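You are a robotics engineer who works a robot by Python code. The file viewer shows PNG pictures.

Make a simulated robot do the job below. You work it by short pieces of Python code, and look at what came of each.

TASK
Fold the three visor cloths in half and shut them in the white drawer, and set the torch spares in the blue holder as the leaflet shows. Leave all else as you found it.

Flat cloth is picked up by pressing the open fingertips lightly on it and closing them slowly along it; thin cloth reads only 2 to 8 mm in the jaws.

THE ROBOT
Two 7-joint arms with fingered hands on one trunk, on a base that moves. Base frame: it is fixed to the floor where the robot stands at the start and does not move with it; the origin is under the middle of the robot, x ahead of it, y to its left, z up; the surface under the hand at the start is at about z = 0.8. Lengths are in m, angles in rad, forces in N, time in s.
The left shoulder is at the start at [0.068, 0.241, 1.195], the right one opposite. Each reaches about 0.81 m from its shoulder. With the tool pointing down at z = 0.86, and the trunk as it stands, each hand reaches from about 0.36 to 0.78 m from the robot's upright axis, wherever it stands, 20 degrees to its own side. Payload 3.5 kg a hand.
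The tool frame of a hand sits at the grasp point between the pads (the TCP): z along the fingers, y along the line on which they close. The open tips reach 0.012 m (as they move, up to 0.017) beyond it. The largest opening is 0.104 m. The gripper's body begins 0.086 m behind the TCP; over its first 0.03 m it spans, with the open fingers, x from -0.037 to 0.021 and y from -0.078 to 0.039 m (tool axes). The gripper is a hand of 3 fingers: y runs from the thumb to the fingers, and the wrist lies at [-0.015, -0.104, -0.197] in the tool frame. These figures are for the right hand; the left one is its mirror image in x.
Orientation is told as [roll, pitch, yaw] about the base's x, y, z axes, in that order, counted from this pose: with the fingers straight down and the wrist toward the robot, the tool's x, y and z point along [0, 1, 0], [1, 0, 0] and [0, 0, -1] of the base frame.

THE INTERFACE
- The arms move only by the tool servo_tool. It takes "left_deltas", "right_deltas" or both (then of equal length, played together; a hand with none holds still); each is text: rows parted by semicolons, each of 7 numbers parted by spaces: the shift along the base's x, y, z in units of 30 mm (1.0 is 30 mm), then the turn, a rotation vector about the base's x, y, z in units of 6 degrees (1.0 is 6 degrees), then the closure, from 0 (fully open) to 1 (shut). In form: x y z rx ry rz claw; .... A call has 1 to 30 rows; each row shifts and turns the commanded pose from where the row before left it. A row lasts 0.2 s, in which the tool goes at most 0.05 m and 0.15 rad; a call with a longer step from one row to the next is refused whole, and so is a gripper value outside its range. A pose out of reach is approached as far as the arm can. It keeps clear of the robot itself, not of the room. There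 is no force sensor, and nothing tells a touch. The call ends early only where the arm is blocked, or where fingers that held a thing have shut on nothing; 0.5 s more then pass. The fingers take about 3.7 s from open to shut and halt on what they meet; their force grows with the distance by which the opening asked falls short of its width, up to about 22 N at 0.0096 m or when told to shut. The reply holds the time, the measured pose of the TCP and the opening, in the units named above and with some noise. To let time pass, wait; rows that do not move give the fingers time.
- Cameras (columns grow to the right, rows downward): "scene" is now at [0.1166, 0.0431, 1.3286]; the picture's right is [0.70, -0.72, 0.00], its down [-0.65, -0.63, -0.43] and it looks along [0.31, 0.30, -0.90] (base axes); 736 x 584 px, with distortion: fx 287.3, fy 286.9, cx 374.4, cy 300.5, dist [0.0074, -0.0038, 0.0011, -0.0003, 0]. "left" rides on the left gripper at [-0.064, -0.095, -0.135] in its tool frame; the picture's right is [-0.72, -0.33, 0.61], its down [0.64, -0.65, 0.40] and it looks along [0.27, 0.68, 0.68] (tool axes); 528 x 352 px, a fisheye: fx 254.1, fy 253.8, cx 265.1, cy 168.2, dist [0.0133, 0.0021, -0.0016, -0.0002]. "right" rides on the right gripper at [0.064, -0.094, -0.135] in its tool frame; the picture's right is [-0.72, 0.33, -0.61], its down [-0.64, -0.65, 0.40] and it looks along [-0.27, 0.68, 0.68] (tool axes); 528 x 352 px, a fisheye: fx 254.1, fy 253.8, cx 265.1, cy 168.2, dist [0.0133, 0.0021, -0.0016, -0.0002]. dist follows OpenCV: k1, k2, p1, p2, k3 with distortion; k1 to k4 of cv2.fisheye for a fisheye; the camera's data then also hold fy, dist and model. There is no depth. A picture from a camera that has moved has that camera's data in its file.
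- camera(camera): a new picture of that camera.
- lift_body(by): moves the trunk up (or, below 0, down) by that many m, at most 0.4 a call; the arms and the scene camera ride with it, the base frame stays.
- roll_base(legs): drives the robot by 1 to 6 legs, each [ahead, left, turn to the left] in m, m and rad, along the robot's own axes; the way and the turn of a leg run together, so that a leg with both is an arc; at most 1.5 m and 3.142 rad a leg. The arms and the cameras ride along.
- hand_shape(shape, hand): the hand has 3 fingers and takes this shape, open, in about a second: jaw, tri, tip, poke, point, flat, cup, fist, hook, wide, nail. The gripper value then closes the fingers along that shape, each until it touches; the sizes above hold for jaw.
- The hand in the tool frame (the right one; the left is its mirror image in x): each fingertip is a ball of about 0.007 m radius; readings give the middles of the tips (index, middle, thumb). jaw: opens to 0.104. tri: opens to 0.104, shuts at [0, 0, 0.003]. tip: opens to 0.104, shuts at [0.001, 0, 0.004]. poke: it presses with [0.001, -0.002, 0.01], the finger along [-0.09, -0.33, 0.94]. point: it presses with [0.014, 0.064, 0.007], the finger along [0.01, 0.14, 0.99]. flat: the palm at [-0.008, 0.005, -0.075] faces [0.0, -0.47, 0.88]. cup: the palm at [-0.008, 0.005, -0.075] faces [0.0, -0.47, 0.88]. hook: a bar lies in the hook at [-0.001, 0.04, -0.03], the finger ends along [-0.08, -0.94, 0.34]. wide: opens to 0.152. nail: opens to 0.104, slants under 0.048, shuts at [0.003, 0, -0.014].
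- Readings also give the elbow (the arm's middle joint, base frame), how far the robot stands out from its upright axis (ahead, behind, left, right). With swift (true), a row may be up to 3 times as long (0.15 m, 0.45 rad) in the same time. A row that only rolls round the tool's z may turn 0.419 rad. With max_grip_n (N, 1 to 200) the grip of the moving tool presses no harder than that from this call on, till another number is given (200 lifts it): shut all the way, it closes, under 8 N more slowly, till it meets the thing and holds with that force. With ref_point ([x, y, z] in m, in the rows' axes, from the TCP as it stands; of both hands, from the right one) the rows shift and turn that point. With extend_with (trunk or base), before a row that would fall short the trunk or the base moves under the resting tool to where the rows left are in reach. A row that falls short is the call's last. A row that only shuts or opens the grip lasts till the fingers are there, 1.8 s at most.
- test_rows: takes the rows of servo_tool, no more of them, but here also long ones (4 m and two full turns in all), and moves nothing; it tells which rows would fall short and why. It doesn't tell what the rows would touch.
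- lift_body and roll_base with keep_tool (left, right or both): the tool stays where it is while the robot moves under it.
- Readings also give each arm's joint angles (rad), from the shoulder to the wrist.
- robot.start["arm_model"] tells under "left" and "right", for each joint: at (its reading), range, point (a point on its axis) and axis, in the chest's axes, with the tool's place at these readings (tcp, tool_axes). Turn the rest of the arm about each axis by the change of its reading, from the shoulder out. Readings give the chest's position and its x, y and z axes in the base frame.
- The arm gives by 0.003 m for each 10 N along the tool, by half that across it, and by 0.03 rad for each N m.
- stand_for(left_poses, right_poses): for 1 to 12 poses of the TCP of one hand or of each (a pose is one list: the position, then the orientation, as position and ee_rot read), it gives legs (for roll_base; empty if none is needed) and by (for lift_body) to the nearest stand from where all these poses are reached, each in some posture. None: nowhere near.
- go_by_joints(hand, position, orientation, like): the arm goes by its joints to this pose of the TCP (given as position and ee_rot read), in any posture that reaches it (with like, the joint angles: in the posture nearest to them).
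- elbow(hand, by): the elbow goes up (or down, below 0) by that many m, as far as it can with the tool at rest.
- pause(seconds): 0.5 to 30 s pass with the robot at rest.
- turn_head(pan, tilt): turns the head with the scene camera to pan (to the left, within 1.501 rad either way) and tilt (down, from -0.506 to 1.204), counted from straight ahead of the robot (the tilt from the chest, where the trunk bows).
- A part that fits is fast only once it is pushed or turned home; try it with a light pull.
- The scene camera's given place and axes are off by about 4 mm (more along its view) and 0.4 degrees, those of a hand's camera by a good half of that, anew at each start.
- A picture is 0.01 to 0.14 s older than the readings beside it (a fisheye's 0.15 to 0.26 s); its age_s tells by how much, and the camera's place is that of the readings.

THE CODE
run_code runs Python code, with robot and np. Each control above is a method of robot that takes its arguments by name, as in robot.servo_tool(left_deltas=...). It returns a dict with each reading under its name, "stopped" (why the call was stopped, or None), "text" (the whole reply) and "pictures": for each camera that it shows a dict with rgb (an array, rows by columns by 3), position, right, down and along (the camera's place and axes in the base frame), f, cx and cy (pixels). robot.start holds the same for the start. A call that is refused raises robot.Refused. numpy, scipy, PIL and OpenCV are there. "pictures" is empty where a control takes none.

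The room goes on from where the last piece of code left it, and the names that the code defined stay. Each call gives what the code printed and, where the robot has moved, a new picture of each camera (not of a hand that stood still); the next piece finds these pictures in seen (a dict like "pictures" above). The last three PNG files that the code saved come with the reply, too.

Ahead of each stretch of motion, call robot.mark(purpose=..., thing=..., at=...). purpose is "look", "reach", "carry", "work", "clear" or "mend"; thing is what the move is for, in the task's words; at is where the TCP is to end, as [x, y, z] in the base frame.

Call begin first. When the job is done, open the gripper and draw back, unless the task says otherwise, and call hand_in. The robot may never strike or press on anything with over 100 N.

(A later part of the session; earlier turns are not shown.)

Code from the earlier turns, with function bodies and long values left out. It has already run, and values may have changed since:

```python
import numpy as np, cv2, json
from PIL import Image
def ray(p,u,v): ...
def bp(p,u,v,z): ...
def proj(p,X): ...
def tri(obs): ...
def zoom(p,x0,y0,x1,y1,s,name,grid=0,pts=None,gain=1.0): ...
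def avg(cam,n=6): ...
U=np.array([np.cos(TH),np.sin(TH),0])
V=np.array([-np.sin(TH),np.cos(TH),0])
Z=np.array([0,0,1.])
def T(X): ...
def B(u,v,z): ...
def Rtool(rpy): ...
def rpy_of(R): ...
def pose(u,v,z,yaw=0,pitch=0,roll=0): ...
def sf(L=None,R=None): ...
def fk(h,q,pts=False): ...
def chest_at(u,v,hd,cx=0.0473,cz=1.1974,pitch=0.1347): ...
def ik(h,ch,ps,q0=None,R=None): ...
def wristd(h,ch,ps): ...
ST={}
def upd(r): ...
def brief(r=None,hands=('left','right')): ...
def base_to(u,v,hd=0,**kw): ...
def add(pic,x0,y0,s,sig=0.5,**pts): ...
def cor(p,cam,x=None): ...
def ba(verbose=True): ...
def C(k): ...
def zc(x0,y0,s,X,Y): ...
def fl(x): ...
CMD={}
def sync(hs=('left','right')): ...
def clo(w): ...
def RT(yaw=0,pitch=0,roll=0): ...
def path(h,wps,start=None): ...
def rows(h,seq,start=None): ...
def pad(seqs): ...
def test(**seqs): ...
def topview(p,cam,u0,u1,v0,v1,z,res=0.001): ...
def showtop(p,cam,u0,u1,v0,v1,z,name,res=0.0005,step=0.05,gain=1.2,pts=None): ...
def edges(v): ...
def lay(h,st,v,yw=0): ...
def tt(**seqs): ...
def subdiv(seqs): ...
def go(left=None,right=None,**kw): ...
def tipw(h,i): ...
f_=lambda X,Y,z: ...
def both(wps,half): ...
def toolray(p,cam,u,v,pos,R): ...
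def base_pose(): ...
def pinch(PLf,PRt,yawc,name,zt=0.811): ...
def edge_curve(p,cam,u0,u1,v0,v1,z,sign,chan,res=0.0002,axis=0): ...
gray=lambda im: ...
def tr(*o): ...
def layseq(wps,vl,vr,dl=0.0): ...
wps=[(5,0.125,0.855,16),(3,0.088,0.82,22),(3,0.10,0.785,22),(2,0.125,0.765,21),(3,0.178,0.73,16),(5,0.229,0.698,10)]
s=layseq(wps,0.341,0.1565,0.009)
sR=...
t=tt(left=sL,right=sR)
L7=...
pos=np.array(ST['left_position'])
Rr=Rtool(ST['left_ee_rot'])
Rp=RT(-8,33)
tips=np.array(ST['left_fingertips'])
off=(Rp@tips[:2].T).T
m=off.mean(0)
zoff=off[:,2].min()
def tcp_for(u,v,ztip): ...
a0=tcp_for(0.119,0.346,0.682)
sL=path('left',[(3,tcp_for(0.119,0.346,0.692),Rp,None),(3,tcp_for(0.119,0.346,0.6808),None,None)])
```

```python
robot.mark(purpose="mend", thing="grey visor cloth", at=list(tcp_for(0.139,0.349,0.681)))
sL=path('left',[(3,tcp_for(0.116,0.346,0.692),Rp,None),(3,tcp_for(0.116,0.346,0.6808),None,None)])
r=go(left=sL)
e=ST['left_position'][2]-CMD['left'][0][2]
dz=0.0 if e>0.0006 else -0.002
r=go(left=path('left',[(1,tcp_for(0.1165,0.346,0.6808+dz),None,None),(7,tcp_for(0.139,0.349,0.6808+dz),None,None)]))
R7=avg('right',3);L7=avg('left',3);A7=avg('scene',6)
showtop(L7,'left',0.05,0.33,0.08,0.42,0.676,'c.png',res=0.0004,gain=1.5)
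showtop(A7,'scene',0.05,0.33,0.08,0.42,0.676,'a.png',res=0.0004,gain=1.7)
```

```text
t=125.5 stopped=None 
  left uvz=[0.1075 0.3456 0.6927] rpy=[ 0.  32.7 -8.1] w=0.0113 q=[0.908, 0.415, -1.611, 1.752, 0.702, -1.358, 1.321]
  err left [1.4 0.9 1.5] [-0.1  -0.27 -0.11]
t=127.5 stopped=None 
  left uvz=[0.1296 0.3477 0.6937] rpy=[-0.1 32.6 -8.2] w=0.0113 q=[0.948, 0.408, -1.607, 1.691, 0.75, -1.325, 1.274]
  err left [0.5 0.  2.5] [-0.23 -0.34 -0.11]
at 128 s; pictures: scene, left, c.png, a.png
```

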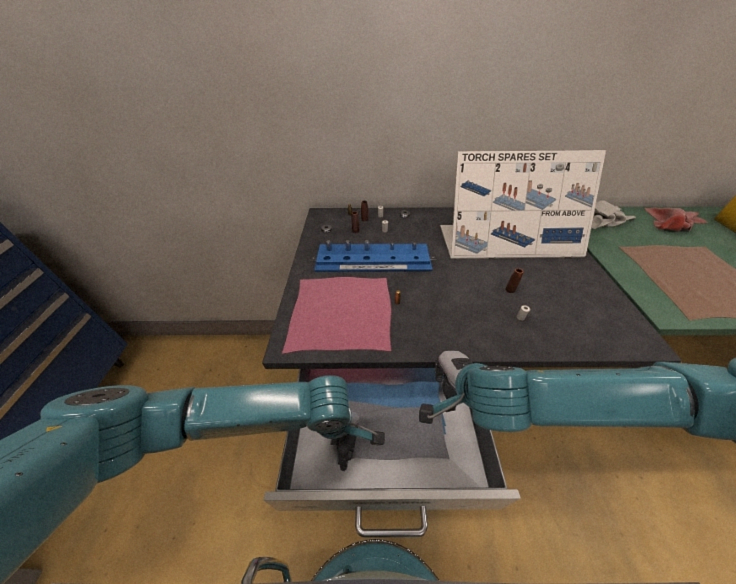

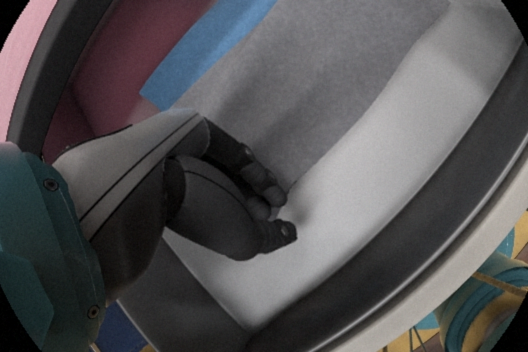

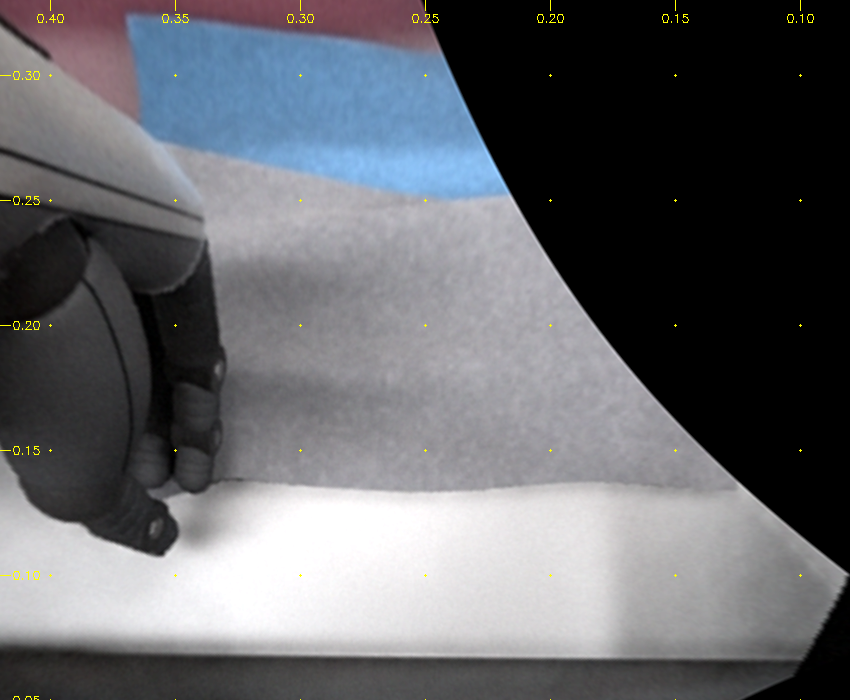

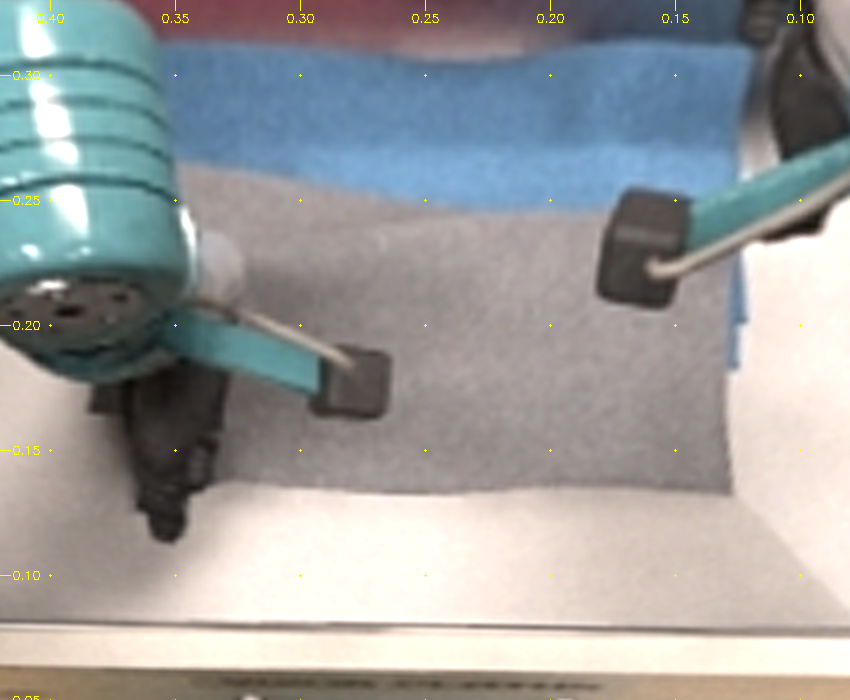

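```python
Rq=RT(-6,-5)
robot.mark(purpose="mend", thing="grey visor cloth", at=list(B(0.166,0.345,0.686)))
sL=path('left',[(2,CMD['left'][0]+0.02*Z+0.004*U,RT(-8,27),None),(6,B(0.166,0.345,0.712),Rq,clo(0.04)),(4,B(0.166,0.345,0.6865),None,None)])
t=tt(left=sL); print(t)
if 'short' not in t:
    r=go(left=sL); print([T(tipw('left',i)) for i in range(3)])
    L7=avg('left',3);R7=avg('right',3)
    showtop(L7,'left',0.05,0.33,0.2,0.42,0.676,'c.png',res=0.0003,gain=1.7)
```

```text
every row is in reach
t=130.4 stopped=None 
  left uvz=[0.1661 0.3451 0.6895] rpy=[-0.2 -4.8 -6.4] w=0.0393 q=[0.813, 0.466, -1.777, 1.855, -0.155, -1.344, 1.71]
  err left [0.1 0.1 3. ] [-0.1   0.23 -0.41]
[array([0.1929, 0.3362, 0.6876]), array([0.1944, 0.3529, 0.6873]), array([0.1385, 0.3499, 0.6835])]
at 130 s; pictures: scene, left, c.png
```

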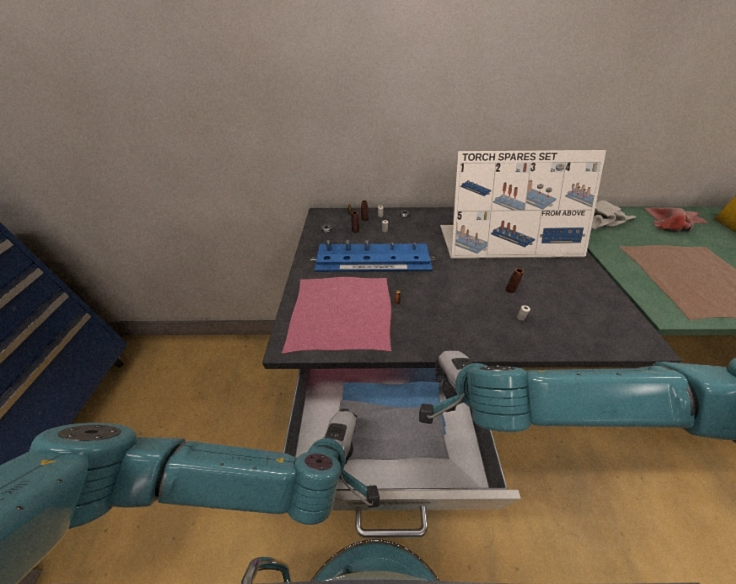

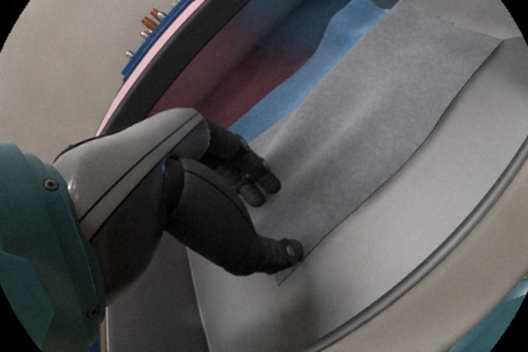

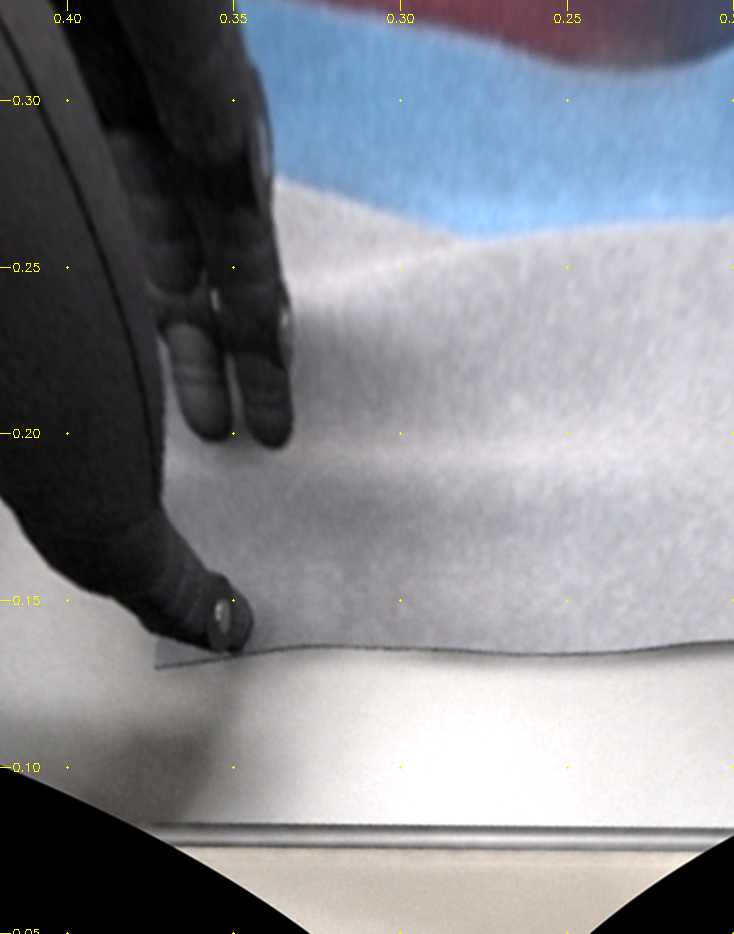

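```python
sL=path('left',[(1,B(0.1665,0.345,0.6875),RT(-6,-6.5),None),(9,B(0.179,0.346,0.6878),RT(-6,-8),clo(0.010))])
r=go(left=sL); print([T(tipw('left',i)) for i in range(3)])
L7=avg('left',3);R7=avg('right',3);A7=avg('scene',4)
showtop(L7,'left',0.05,0.33,0.2,0.42,0.676,'c.png',res=0.0003,gain=1.7)
showtop(R7,'right',0.05,0.33,0.08,0.42,0.676,'b.png',res=0.0004,gain=1.9)
```

```text
t=132.9 stopped=None 
  left uvz=[0.1795 0.3467 0.6879] rpy=[ 0.1 -7.9 -6.2] w=0.0113 q=[0.806, 0.461, -1.775, 1.82, -0.218, -1.328, 1.728]
  err left [0.5 0.7 0.1] [ 0.14  0.05 -0.21]
[array([0.1875, 0.3397, 0.6859]), array([0.191 , 0.3564, 0.6873]), array([0.1731, 0.3464, 0.6872])]
at 133 s; pictures: scene, left, c.png, b.png
```

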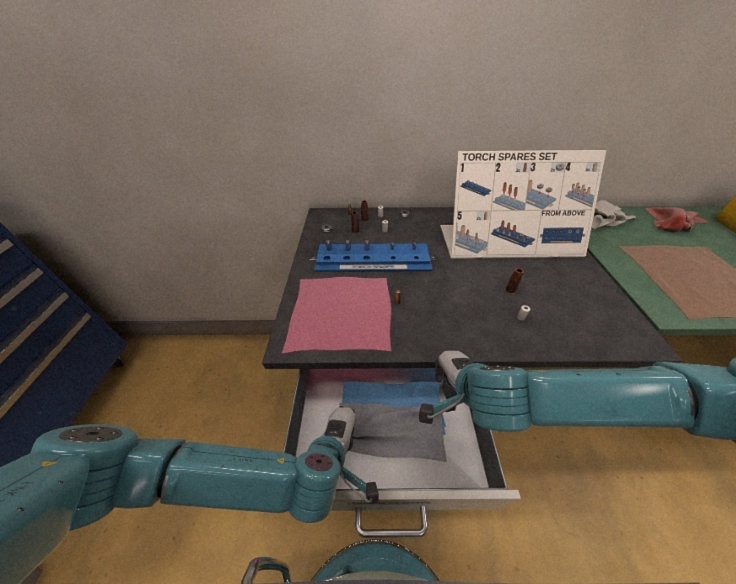

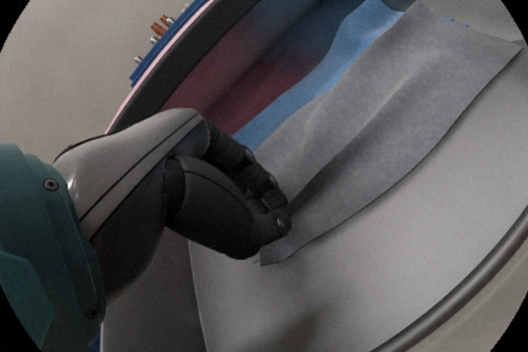

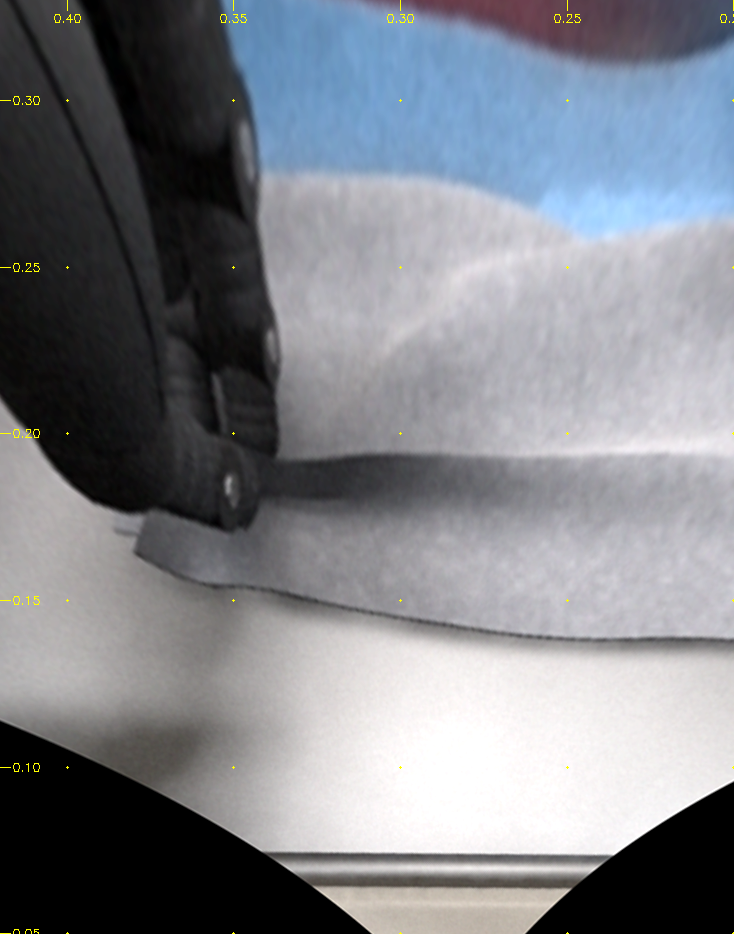

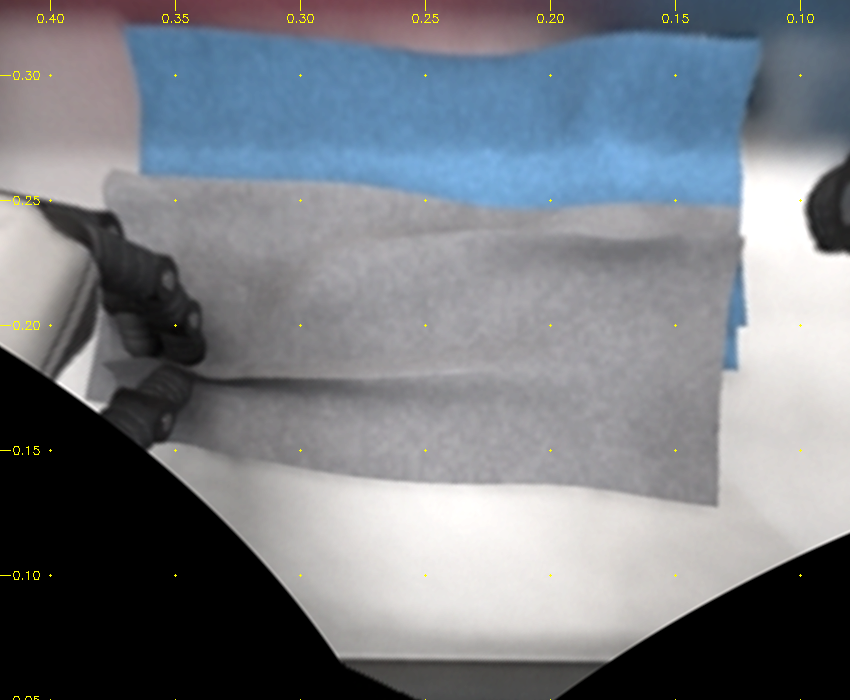

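```python
robot.mark(purpose="clear", thing="grey visor cloth", at=list(B(0.2,0.37,0.80)))
sL=path('left',[(2,B(0.180,0.346,0.694),None,clo(0.016)),(3,B(0.181,0.347,0.725),RT(-6,-5),clo(0.022)),(5,B(0.205,0.375,0.82),RT(-2,0),clo(0.04))])
r=go(left=sL)
L7=avg('left',3);R7=avg('right',3);A7=avg('scene',4)
showtop(L7,'left',0.05,0.33,0.08,0.42,0.676,'c.png',res=0.0004,gain=1.6)
showtop(R7,'right',0.05,0.33,0.08,0.42,0.676,'b.png',res=0.0004,gain=1.9)
showtop(A7,'scene',0.28,0.62,0.18,0.54,0.802,'a.png',res=0.0006)
```

```text
t=135.5 stopped=None 
  left uvz=[0.2055 0.3763 0.8195] rpy=[ 0.1  0.1 -2.3] w=0.0403 q=[1.038, 0.604, -1.564, 2.182, 0.265, -1.566, 1.546]
  err left [ 0.5  1.3 -0.5] [ 0.14  0.08 -0.33]
at 135 s; pictures: scene, left, c.png, b.png, a.png
```

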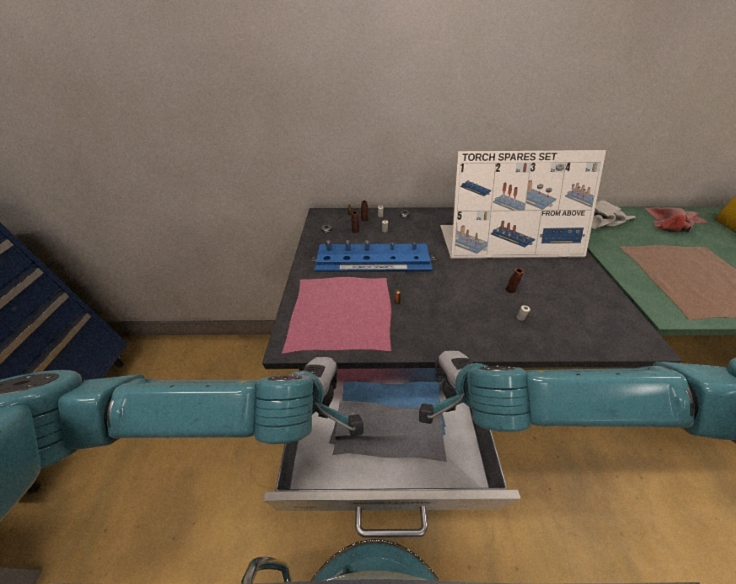

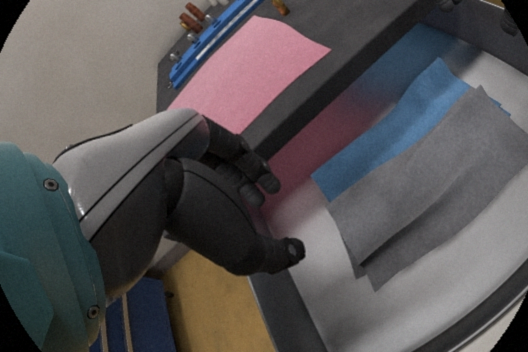

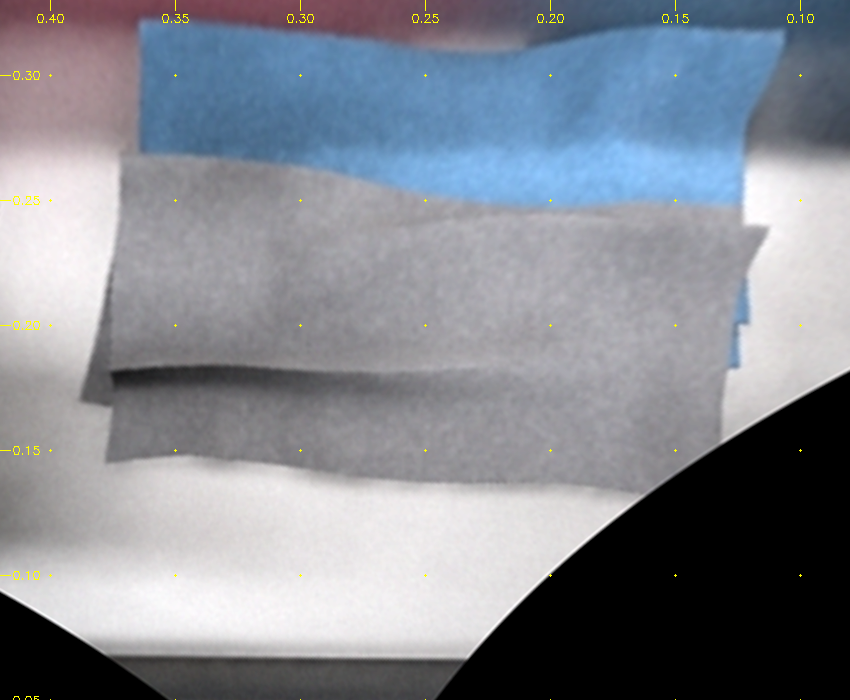

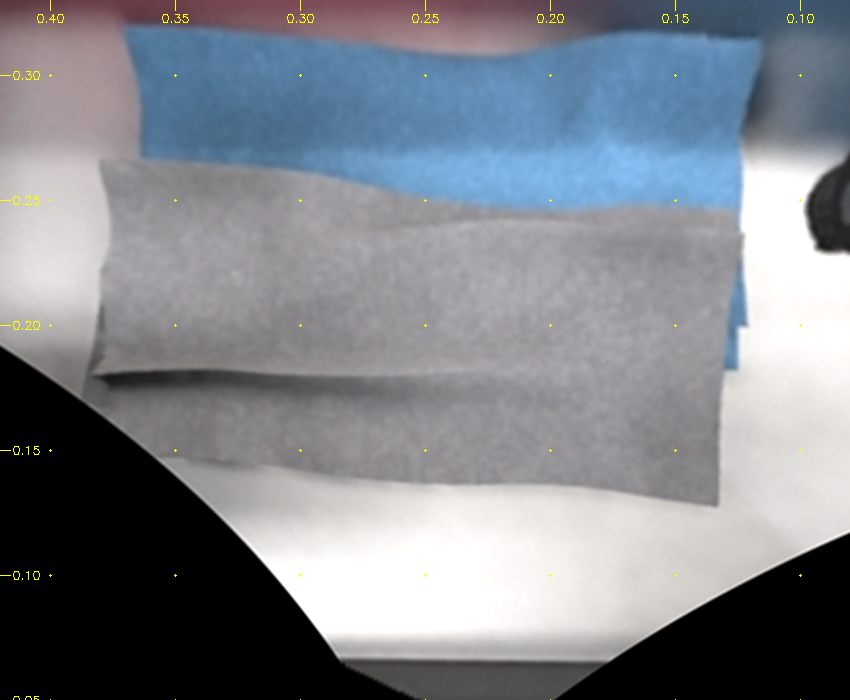

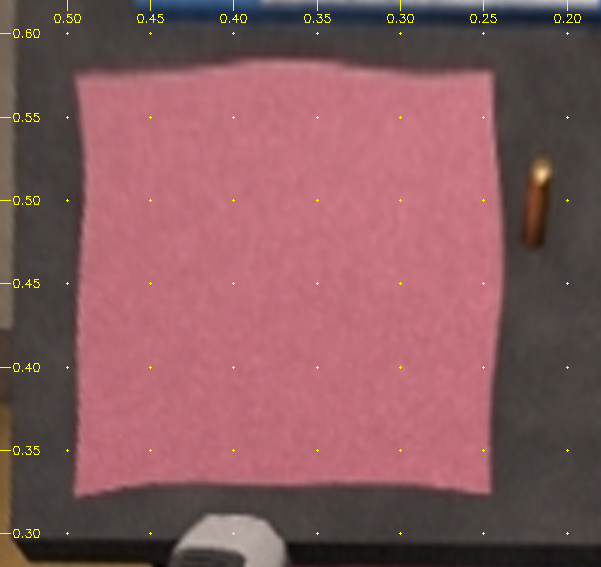

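```python
PLf=np.array([0.4545,0.461]); PRt=np.array([0.454,0.273]); W2=0.04
Rg=RT(0,-2.3); s={}
for h,Pp in(('left',PLf),('right',PRt)):
    p=T(CMD[h][0])
    s[h]=path(h,[(3,B(0.245,p[1]+0.15*(Pp[1]-p[1]),0.875),RT(0,0),clo(W2)),(5,B(0.385,Pp[1]-0.003,0.885),RT(0,-1),None),(4,B(Pp[0]-0.002,Pp[1],0.835),Rg,None),(4,B(*Pp,0.8115),None,None)])
t=tt(**s); print(t)
if 'short' not in t:
    robot.mark(purpose="reach", thing="pink visor cloth", at=list(B(*PLf,0.8115)))
    r=go(**s)
    for h in('left','right'): print([T(tipw(h,i)) for i in range(3)])
    robot.mark(purpose="work", thing="pink visor cloth", at=list(B(PLf[0]+0.008,PLf[1],0.811)))
    s={h:path(h,[(6,B(Pp[0]+0.006,Pp[1],0.8113),None,clo(0.02))]) for h,Pp in(('left',PLf),('right',PRt))}
    r=go(**s)
    for h in('left','right'): print([T(tipw(h,i)) for i in range(3)])
    L7=avg('left',3);R7=avg('right',3);A7=avg('scene',3)
    showtop(L7,'left',0.28,0.62,0.18,0.54,0.802,'c.png',res=0.0006)
    showtop(R7,'right',0.28,0.62,0.18,0.54,0.802,'b.png',res=0.0006,gain=1.5)
    showtop(A7,'scene',0.28,0.62,0.18,0.54,0.802,'a.png',res=0.0006)
```

```text
every row is in reach
t=139.2 stopped=None 
  left uvz=[0.4548 0.4617 0.8135] rpy=[ 0.1 -2.3  0.1] w=0.0409 q=[1.211, 0.48, -1.368, 1.216, 0.609, -0.93, 0.979]
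  right uvz=[0.454  0.2742 0.8136] rpy=[-0.1 -2.   0. ] w=0.0396 q=[1.299, -0.005, -1.51, 0.831, 0.606, -0.955, 1.114]
  err left [0.3 0.7 2. ] [ 0.11 -0.02  0.08]
  err right [0.  1.2 2.1] [-0.05  0.31  0.02]
[array([0.4821, 0.4563, 0.8104]), array([0.4817, 0.4725, 0.8113]), array([0.4268, 0.4615, 0.8093])]
[array([0.4813, 0.2801, 0.8111]), array([0.4807, 0.2629, 0.8107]), array([0.4267, 0.2741, 0.8089])]
t=142.0 stopped=None 
  left uvz=[0.4607 0.4619 0.8128] rpy=[ 0.1 -2.2  0.1] w=0.0168 q=[1.216, 0.463, -1.365, 1.176, 0.621, -0.916, 0.958]
  right uvz=[0.4605 0.2741 0.8129] rpy=[ 0.  -2.5  0. ] w=0.0207 q=[1.3, -0.026, -1.504, 0.78, 0.609, -0.927, 1.094]
  err left [0.2 0.9 1.5] [0.14 0.09 0.08]
  err right [0.5 1.1 1.6] [-0.05 -0.22  0.02]
[array([0.4736, 0.4553, 0.8088]), array([0.475 , 0.4735, 0.8101]), array([0.4461, 0.4616, 0.8102])]
[array([0.4769, 0.2801, 0.8097]), array([0.4774, 0.263 , 0.8103]), array([0.4455, 0.2736, 0.8102])]
at 142 s; pictures: scene, right, left, c.png, b.png, a.png
```

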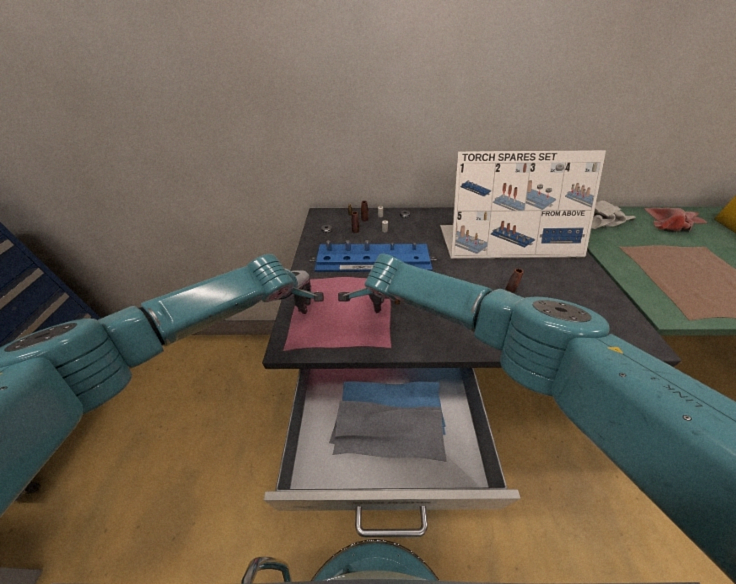

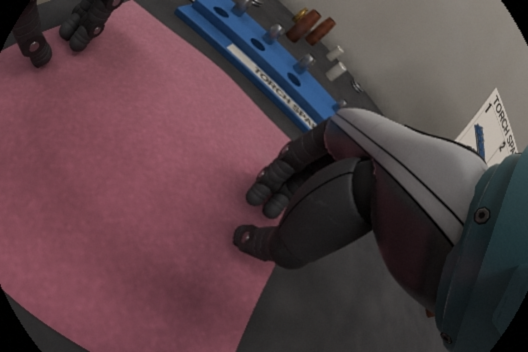

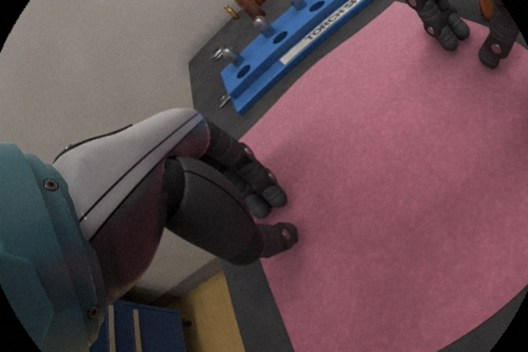

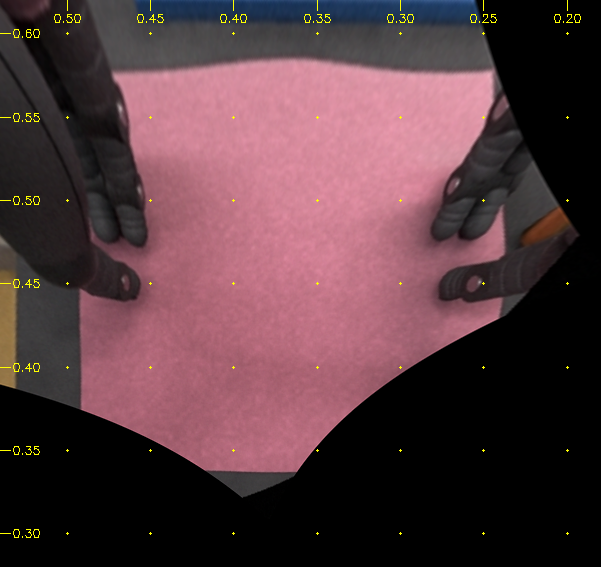

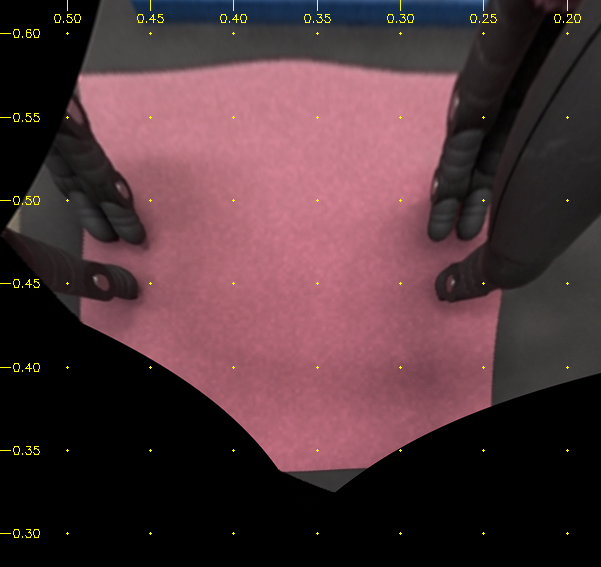

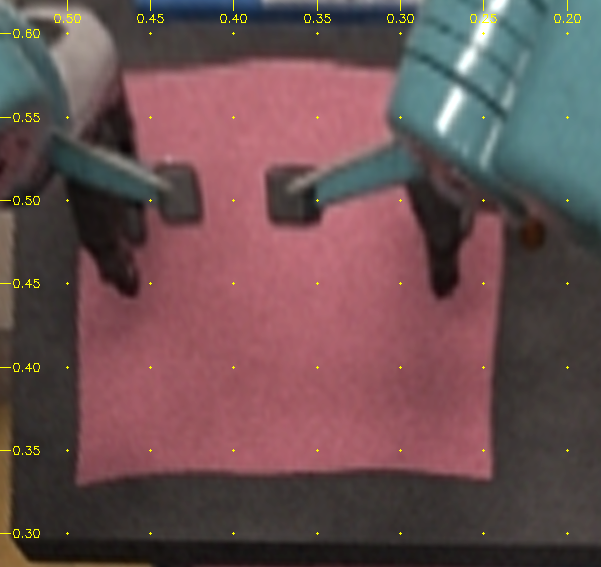

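```python
L7=avg('left',8);R7=avg('right',8)
def enh(p,x0,y0,x1,y1,s,name):
    im=p['rgb'][y0:y1,x0:x1].astype(np.float32); m=np.median(im,axis=(0,1)); im=np.clip((im-m)*2.5+m*1.3,0,255).astype(np.uint8)
    Image.fromarray(cv2.resize(im,None,fx=s,fy=s,interpolation=cv2.INTER_CUBIC)).save(name)
enh(L7,220,0,528,300,3,'a.png'); enh(R7,0,0,320,300,3,'b.png')
```

```text
at 142 s; pictures: a.png, b.png
```

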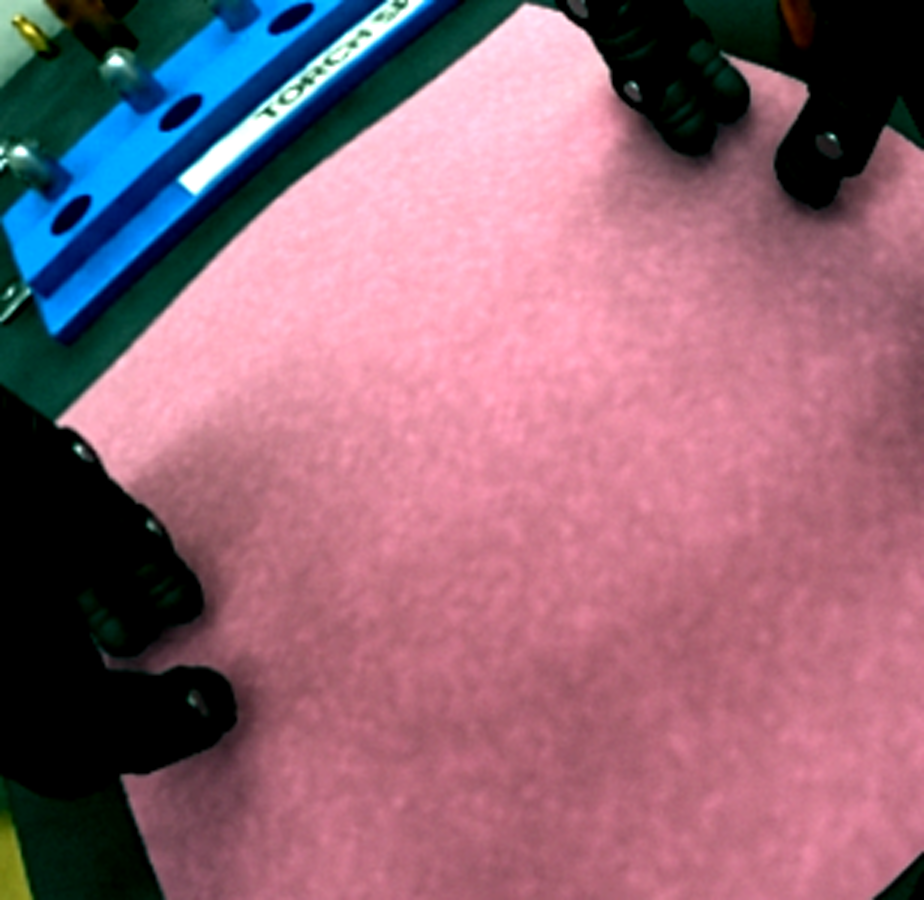

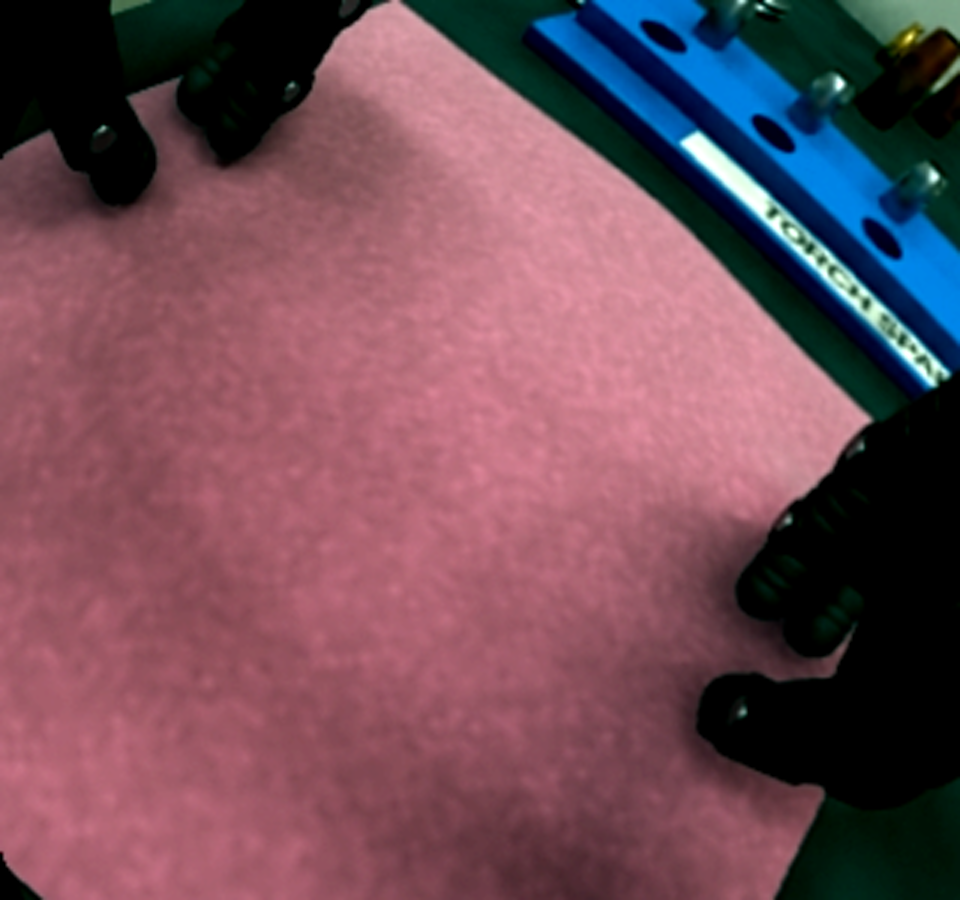

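```python
for k in range(3):
    if k==0 or r['stopped']:
        for h in('left','right'): CMD[h]=(CMD[h][0],CMD[h][1],clo(0.018) if k==0 else clo(ST[h+'_width']))
        s={h:path(h,[(6,B(Pp[0]+0.012,Pp[1],0.8105),RT(0,-2.3),1.0),(2,None,None,1.0)]) for h,Pp in(('left',PLf),('right',PRt))}
        r=go(**s)
for h in('left','right'): print([T(tipw(h,i)) for i in range(3)])
L7=avg('left',3);R7=avg('right',3);A7=avg('scene',3)
showtop(L7,'left',0.28,0.62,0.18,0.54,0.802,'c.png',res=0.0006)
showtop(A7,'scene',0.28,0.62,0.18,0.54,0.802,'a.png',res=0.0006)
```

```text
STOPPED t: 147.5
left_position: [0.5576, 0.3472, 0.8126]
left_ee_rot: [0.002, -0.038, -0.222]
left_width: 0.0
left_shape: jaw
left_fingertips: [[-0.007, 0.0032, 0.0036], [0.011, -0.0022, 0.003], [0.0016, 0.0009, 0.0025]]
left_joint angles: [1.222, 0.445, -1.361, 1.136, 0.632, -0.904, 0.937]
left_elbow: [0.266, 0.586, 1.069]
right_position: [0.5144, 0.1643, 0.8121]
right_ee_rot: [-0.002, -0.042, -0.225]
right_width: 0.0
right_shape: jaw
right_fingertips: [[0.0068, 0.0025, 0.0041], [-0.0125, -0.0004, 0.0033], [-0.0026, -0.0003, 0.0025]]
right_joint angles: [1.302, -0.051, -1.497, 0.724, 0.62, -0.908, 1.066]
right_elbow: [0.16, 0.054, 1.08]
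left joints allow a turn about the tool's z of: [0.524, -1.047]
right joints allow a turn about the tool's z of: [0.349, -0.524]
trunk travel left (down, up): [-0.292, 0.462]
robot x, y, heading: [-0.1287, 0.3276, -0.238]
stands out: [0.7, 0.24, 0.42, 0.3]
chest position: [-0.0817, 0.3155, 1.198]
chest axes: [[0.9632, -0.2332, -0.1336], [0.2353, 0.9719, 0.0], [0.1299, -0.0314, 0.991]]
head pan, tilt: [0.002, 0.799]
stopped in row 8 (left hand): the held thing left the tool; the commanded pose is now the measured one
t=147.5 stopped=stopped in row 8 (left hand): the held thing left the tool; the commanded pose is now the measured one 
  left uvz=[0.4668 0.4621 0.8126] rpy=[ 0.1 -2.2  0.1] w=0.0000 q=[1.222, 0.445, -1.361, 1.136, 0.632, -0.904, 0.937]
  right uvz=[0.4652 0.2742 0.8121] rpy=[-0.1 -2.4 -0.1] w=0.0000 q=[1.302, -0.051, -1.497, 0.724, 0.62, -0.908, 1.066]
  err left [0. 0. 0.] [0. 0. 0.]
  err right [0. 0. 0.] [0. 0. 0.]
t=149.3 stopped=None 
  left uvz=[0.467  0.4619 0.8124] rpy=[ 0.2 -2.3  0.2] w=0.0000 q=[1.22, 0.442, -1.361, 1.131, 0.628, -0.902, 0.939]
  right uvz=[0.4662 0.2741 0.8118] rpy=[ 0.  -2.5  0. ] w=0.0000 q=[1.3, -0.056, -1.496, 0.71, 0.623, -0.897, 1.058]
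  err left [0.5 0.9 1.9] [ 0.23 -0.04  0.2 ]
  err right [0.2 1.1 1.3] [-0.05 -0.22  0.02]
[array([0.4703, 0.455 , 0.8089]), array([0.4648, 0.4729, 0.8094]), array([0.468 , 0.4635, 0.8099])]
[array([0.4688, 0.2809, 0.8078]), array([0.4659, 0.2616, 0.8085]), array([0.466 , 0.2715, 0.8093])]
at 152 s; pictures: scene, right, left, c.png, a.png
```

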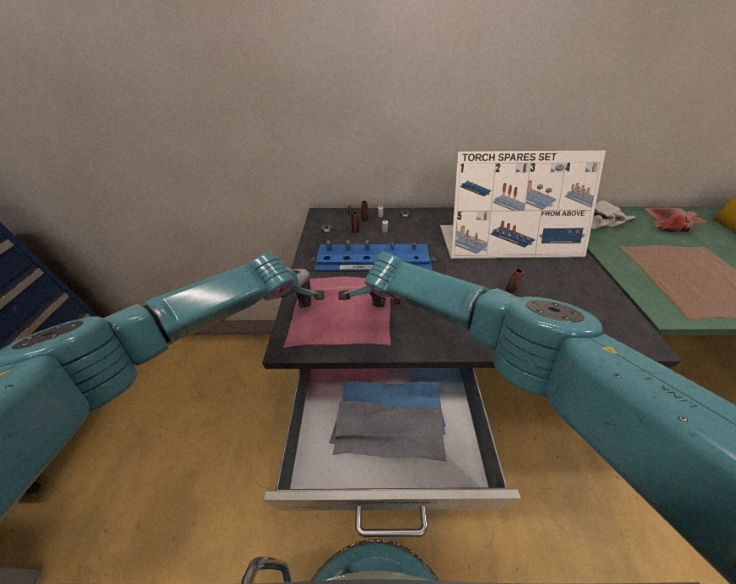

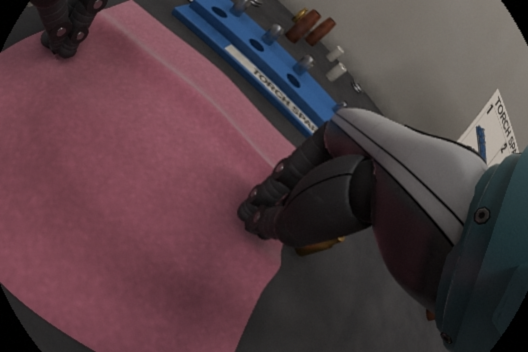

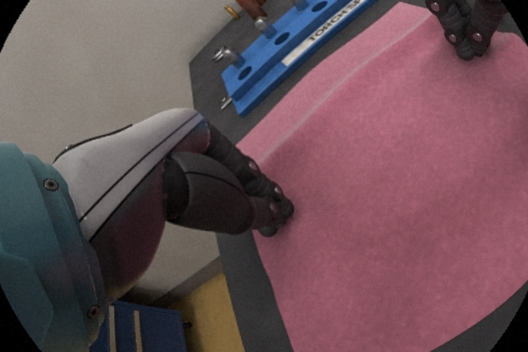

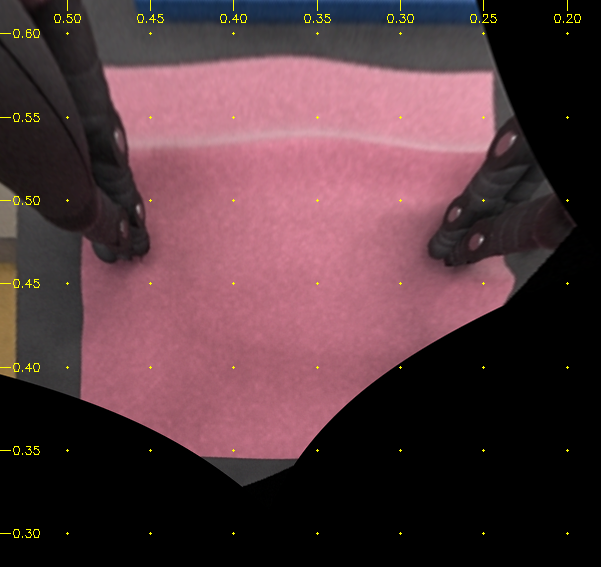

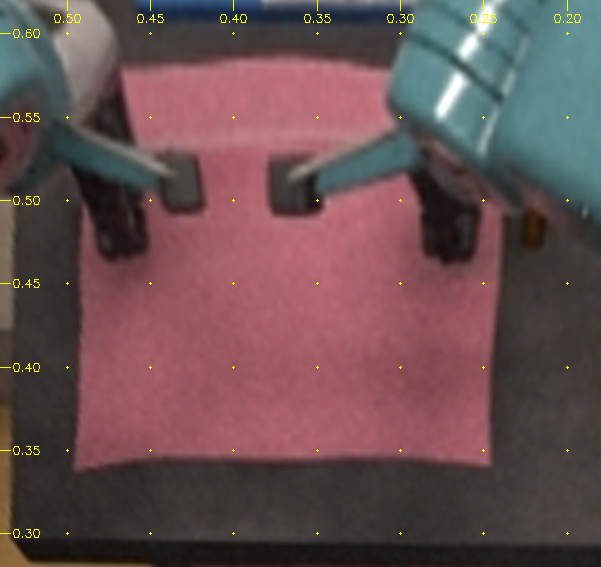

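```python
PLf=np.array([0.467,0.461]); PRt=np.array([0.467,0.273]); Rg=RT(0,-0.6)
robot.mark(purpose="mend", thing="pink visor cloth", at=list(B(*PLf,0.811)))
s={}
for h,Pp in(('left',PLf),('right',PRt)):
    o=(CMD[h][0],CMD[h][1],1.0)
    s[h]=path(h,[(2,B(*Pp,0.824),None,clo(0.008)),(10,B(*Pp,0.828),Rg,clo(0.064)),(4,B(*Pp,0.8107),None,None)],o)
t=tt(**s); print(t)
if 'short' not in t:
    r=go(**s)
    for h in('left','right'): print([T(tipw(h,i)) for i in range(3)])
    A7=avg('scene',3); showtop(A7,'scene',0.28,0.62,0.18,0.54,0.802,'b.png',res=0.0006)
    robot.mark(purpose="work", thing="pink visor cloth", at=list(B(*PLf,0.811)))
    for k in range(3):
        if k==0 or (r['stopped'] and max(ST['left_width'],ST['right_width'])>0.012):
            n=int(np.ceil(max(ST['left_width'],ST['right_width'])/0.0043))
            for h in('left','right'): CMD[h]=(CMD[h][0],CMD[h][1],clo(ST[h+'_width']))
            s={h:path(h,[(n,B(*Pp,0.8107),Rg,1.0),(1,None,None,1.0)]) for h,Pp in(('left',PLf),('right',PRt))}
            r=go(**s)
    for h in('left','right'): print([T(tipw(h,i)) for i in range(3)])
    L7=avg('left',3);A7=avg('scene',3)
    showtop(L7,'left',0.28,0.62,0.18,0.54,0.802,'c.png',res=0.0006)
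    showtop(A7,'scene',0.28,0.62,0.18,0.54,0.802,'a.png',res=0.0006)
```

```text
every row is in reach
t=156.6 stopped=None 
  left uvz=[0.4677 0.4609 0.813 ] rpy=[ 0.1 -0.7  0.2] w=0.0637 q=[1.227, 0.422, -1.347, 1.096, 0.668, -0.915, 0.892]
  right uvz=[0.468  0.2736 0.8123] rpy=[-0.1 -0.5  0. ] w=0.0626 q=[1.306, -0.093, -1.461, 0.625, 0.672, -0.89, 0.976]
  err left [ 0.7 -0.1  2.3] [ 0.09 -0.11  0.2 ]
  err right [1.  0.6 1.6] [-0.09  0.11  0.02]
[array([0.5067, 0.4548, 0.8093]), array([0.5084, 0.4714, 0.8098]), array([0.4288, 0.4602, 0.8099])]
[array([0.5066, 0.2796, 0.8089]), array([0.5057, 0.262 , 0.8096]), array([0.4277, 0.2722, 0.8086])]
t=162.5 stopped=None 
  left uvz=[0.4672 0.4613 0.8115] rpy=[ 0.1 -0.8  0.2] w=0.0053 q=[1.223, 0.424, -1.347, 1.096, 0.665, -0.911, 0.895]
  right uvz=[0.4675 0.2749 0.8132] rpy=[ 0.2 -0.7  0.1] w=0.0074 q=[1.306, -0.087, -1.463, 0.637, 0.668, -0.894, 0.983]
  err left [0.2 0.3 0.8] [ 0.07 -0.22  0.2 ]
  err right [0.5 1.9 2.5] [ 0.2  -0.14  0.08]
[array([0.4736, 0.4558, 0.8085]), array([0.4721, 0.4728, 0.8102]), array([0.4684, 0.4614, 0.8125])]
[array([0.4773, 0.2806, 0.8095]), array([0.4766, 0.264 , 0.8119]), array([0.4634, 0.2765, 0.8127])]
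at 163 s; pictures: scene, right, left, b.png, c.png, a.png
```

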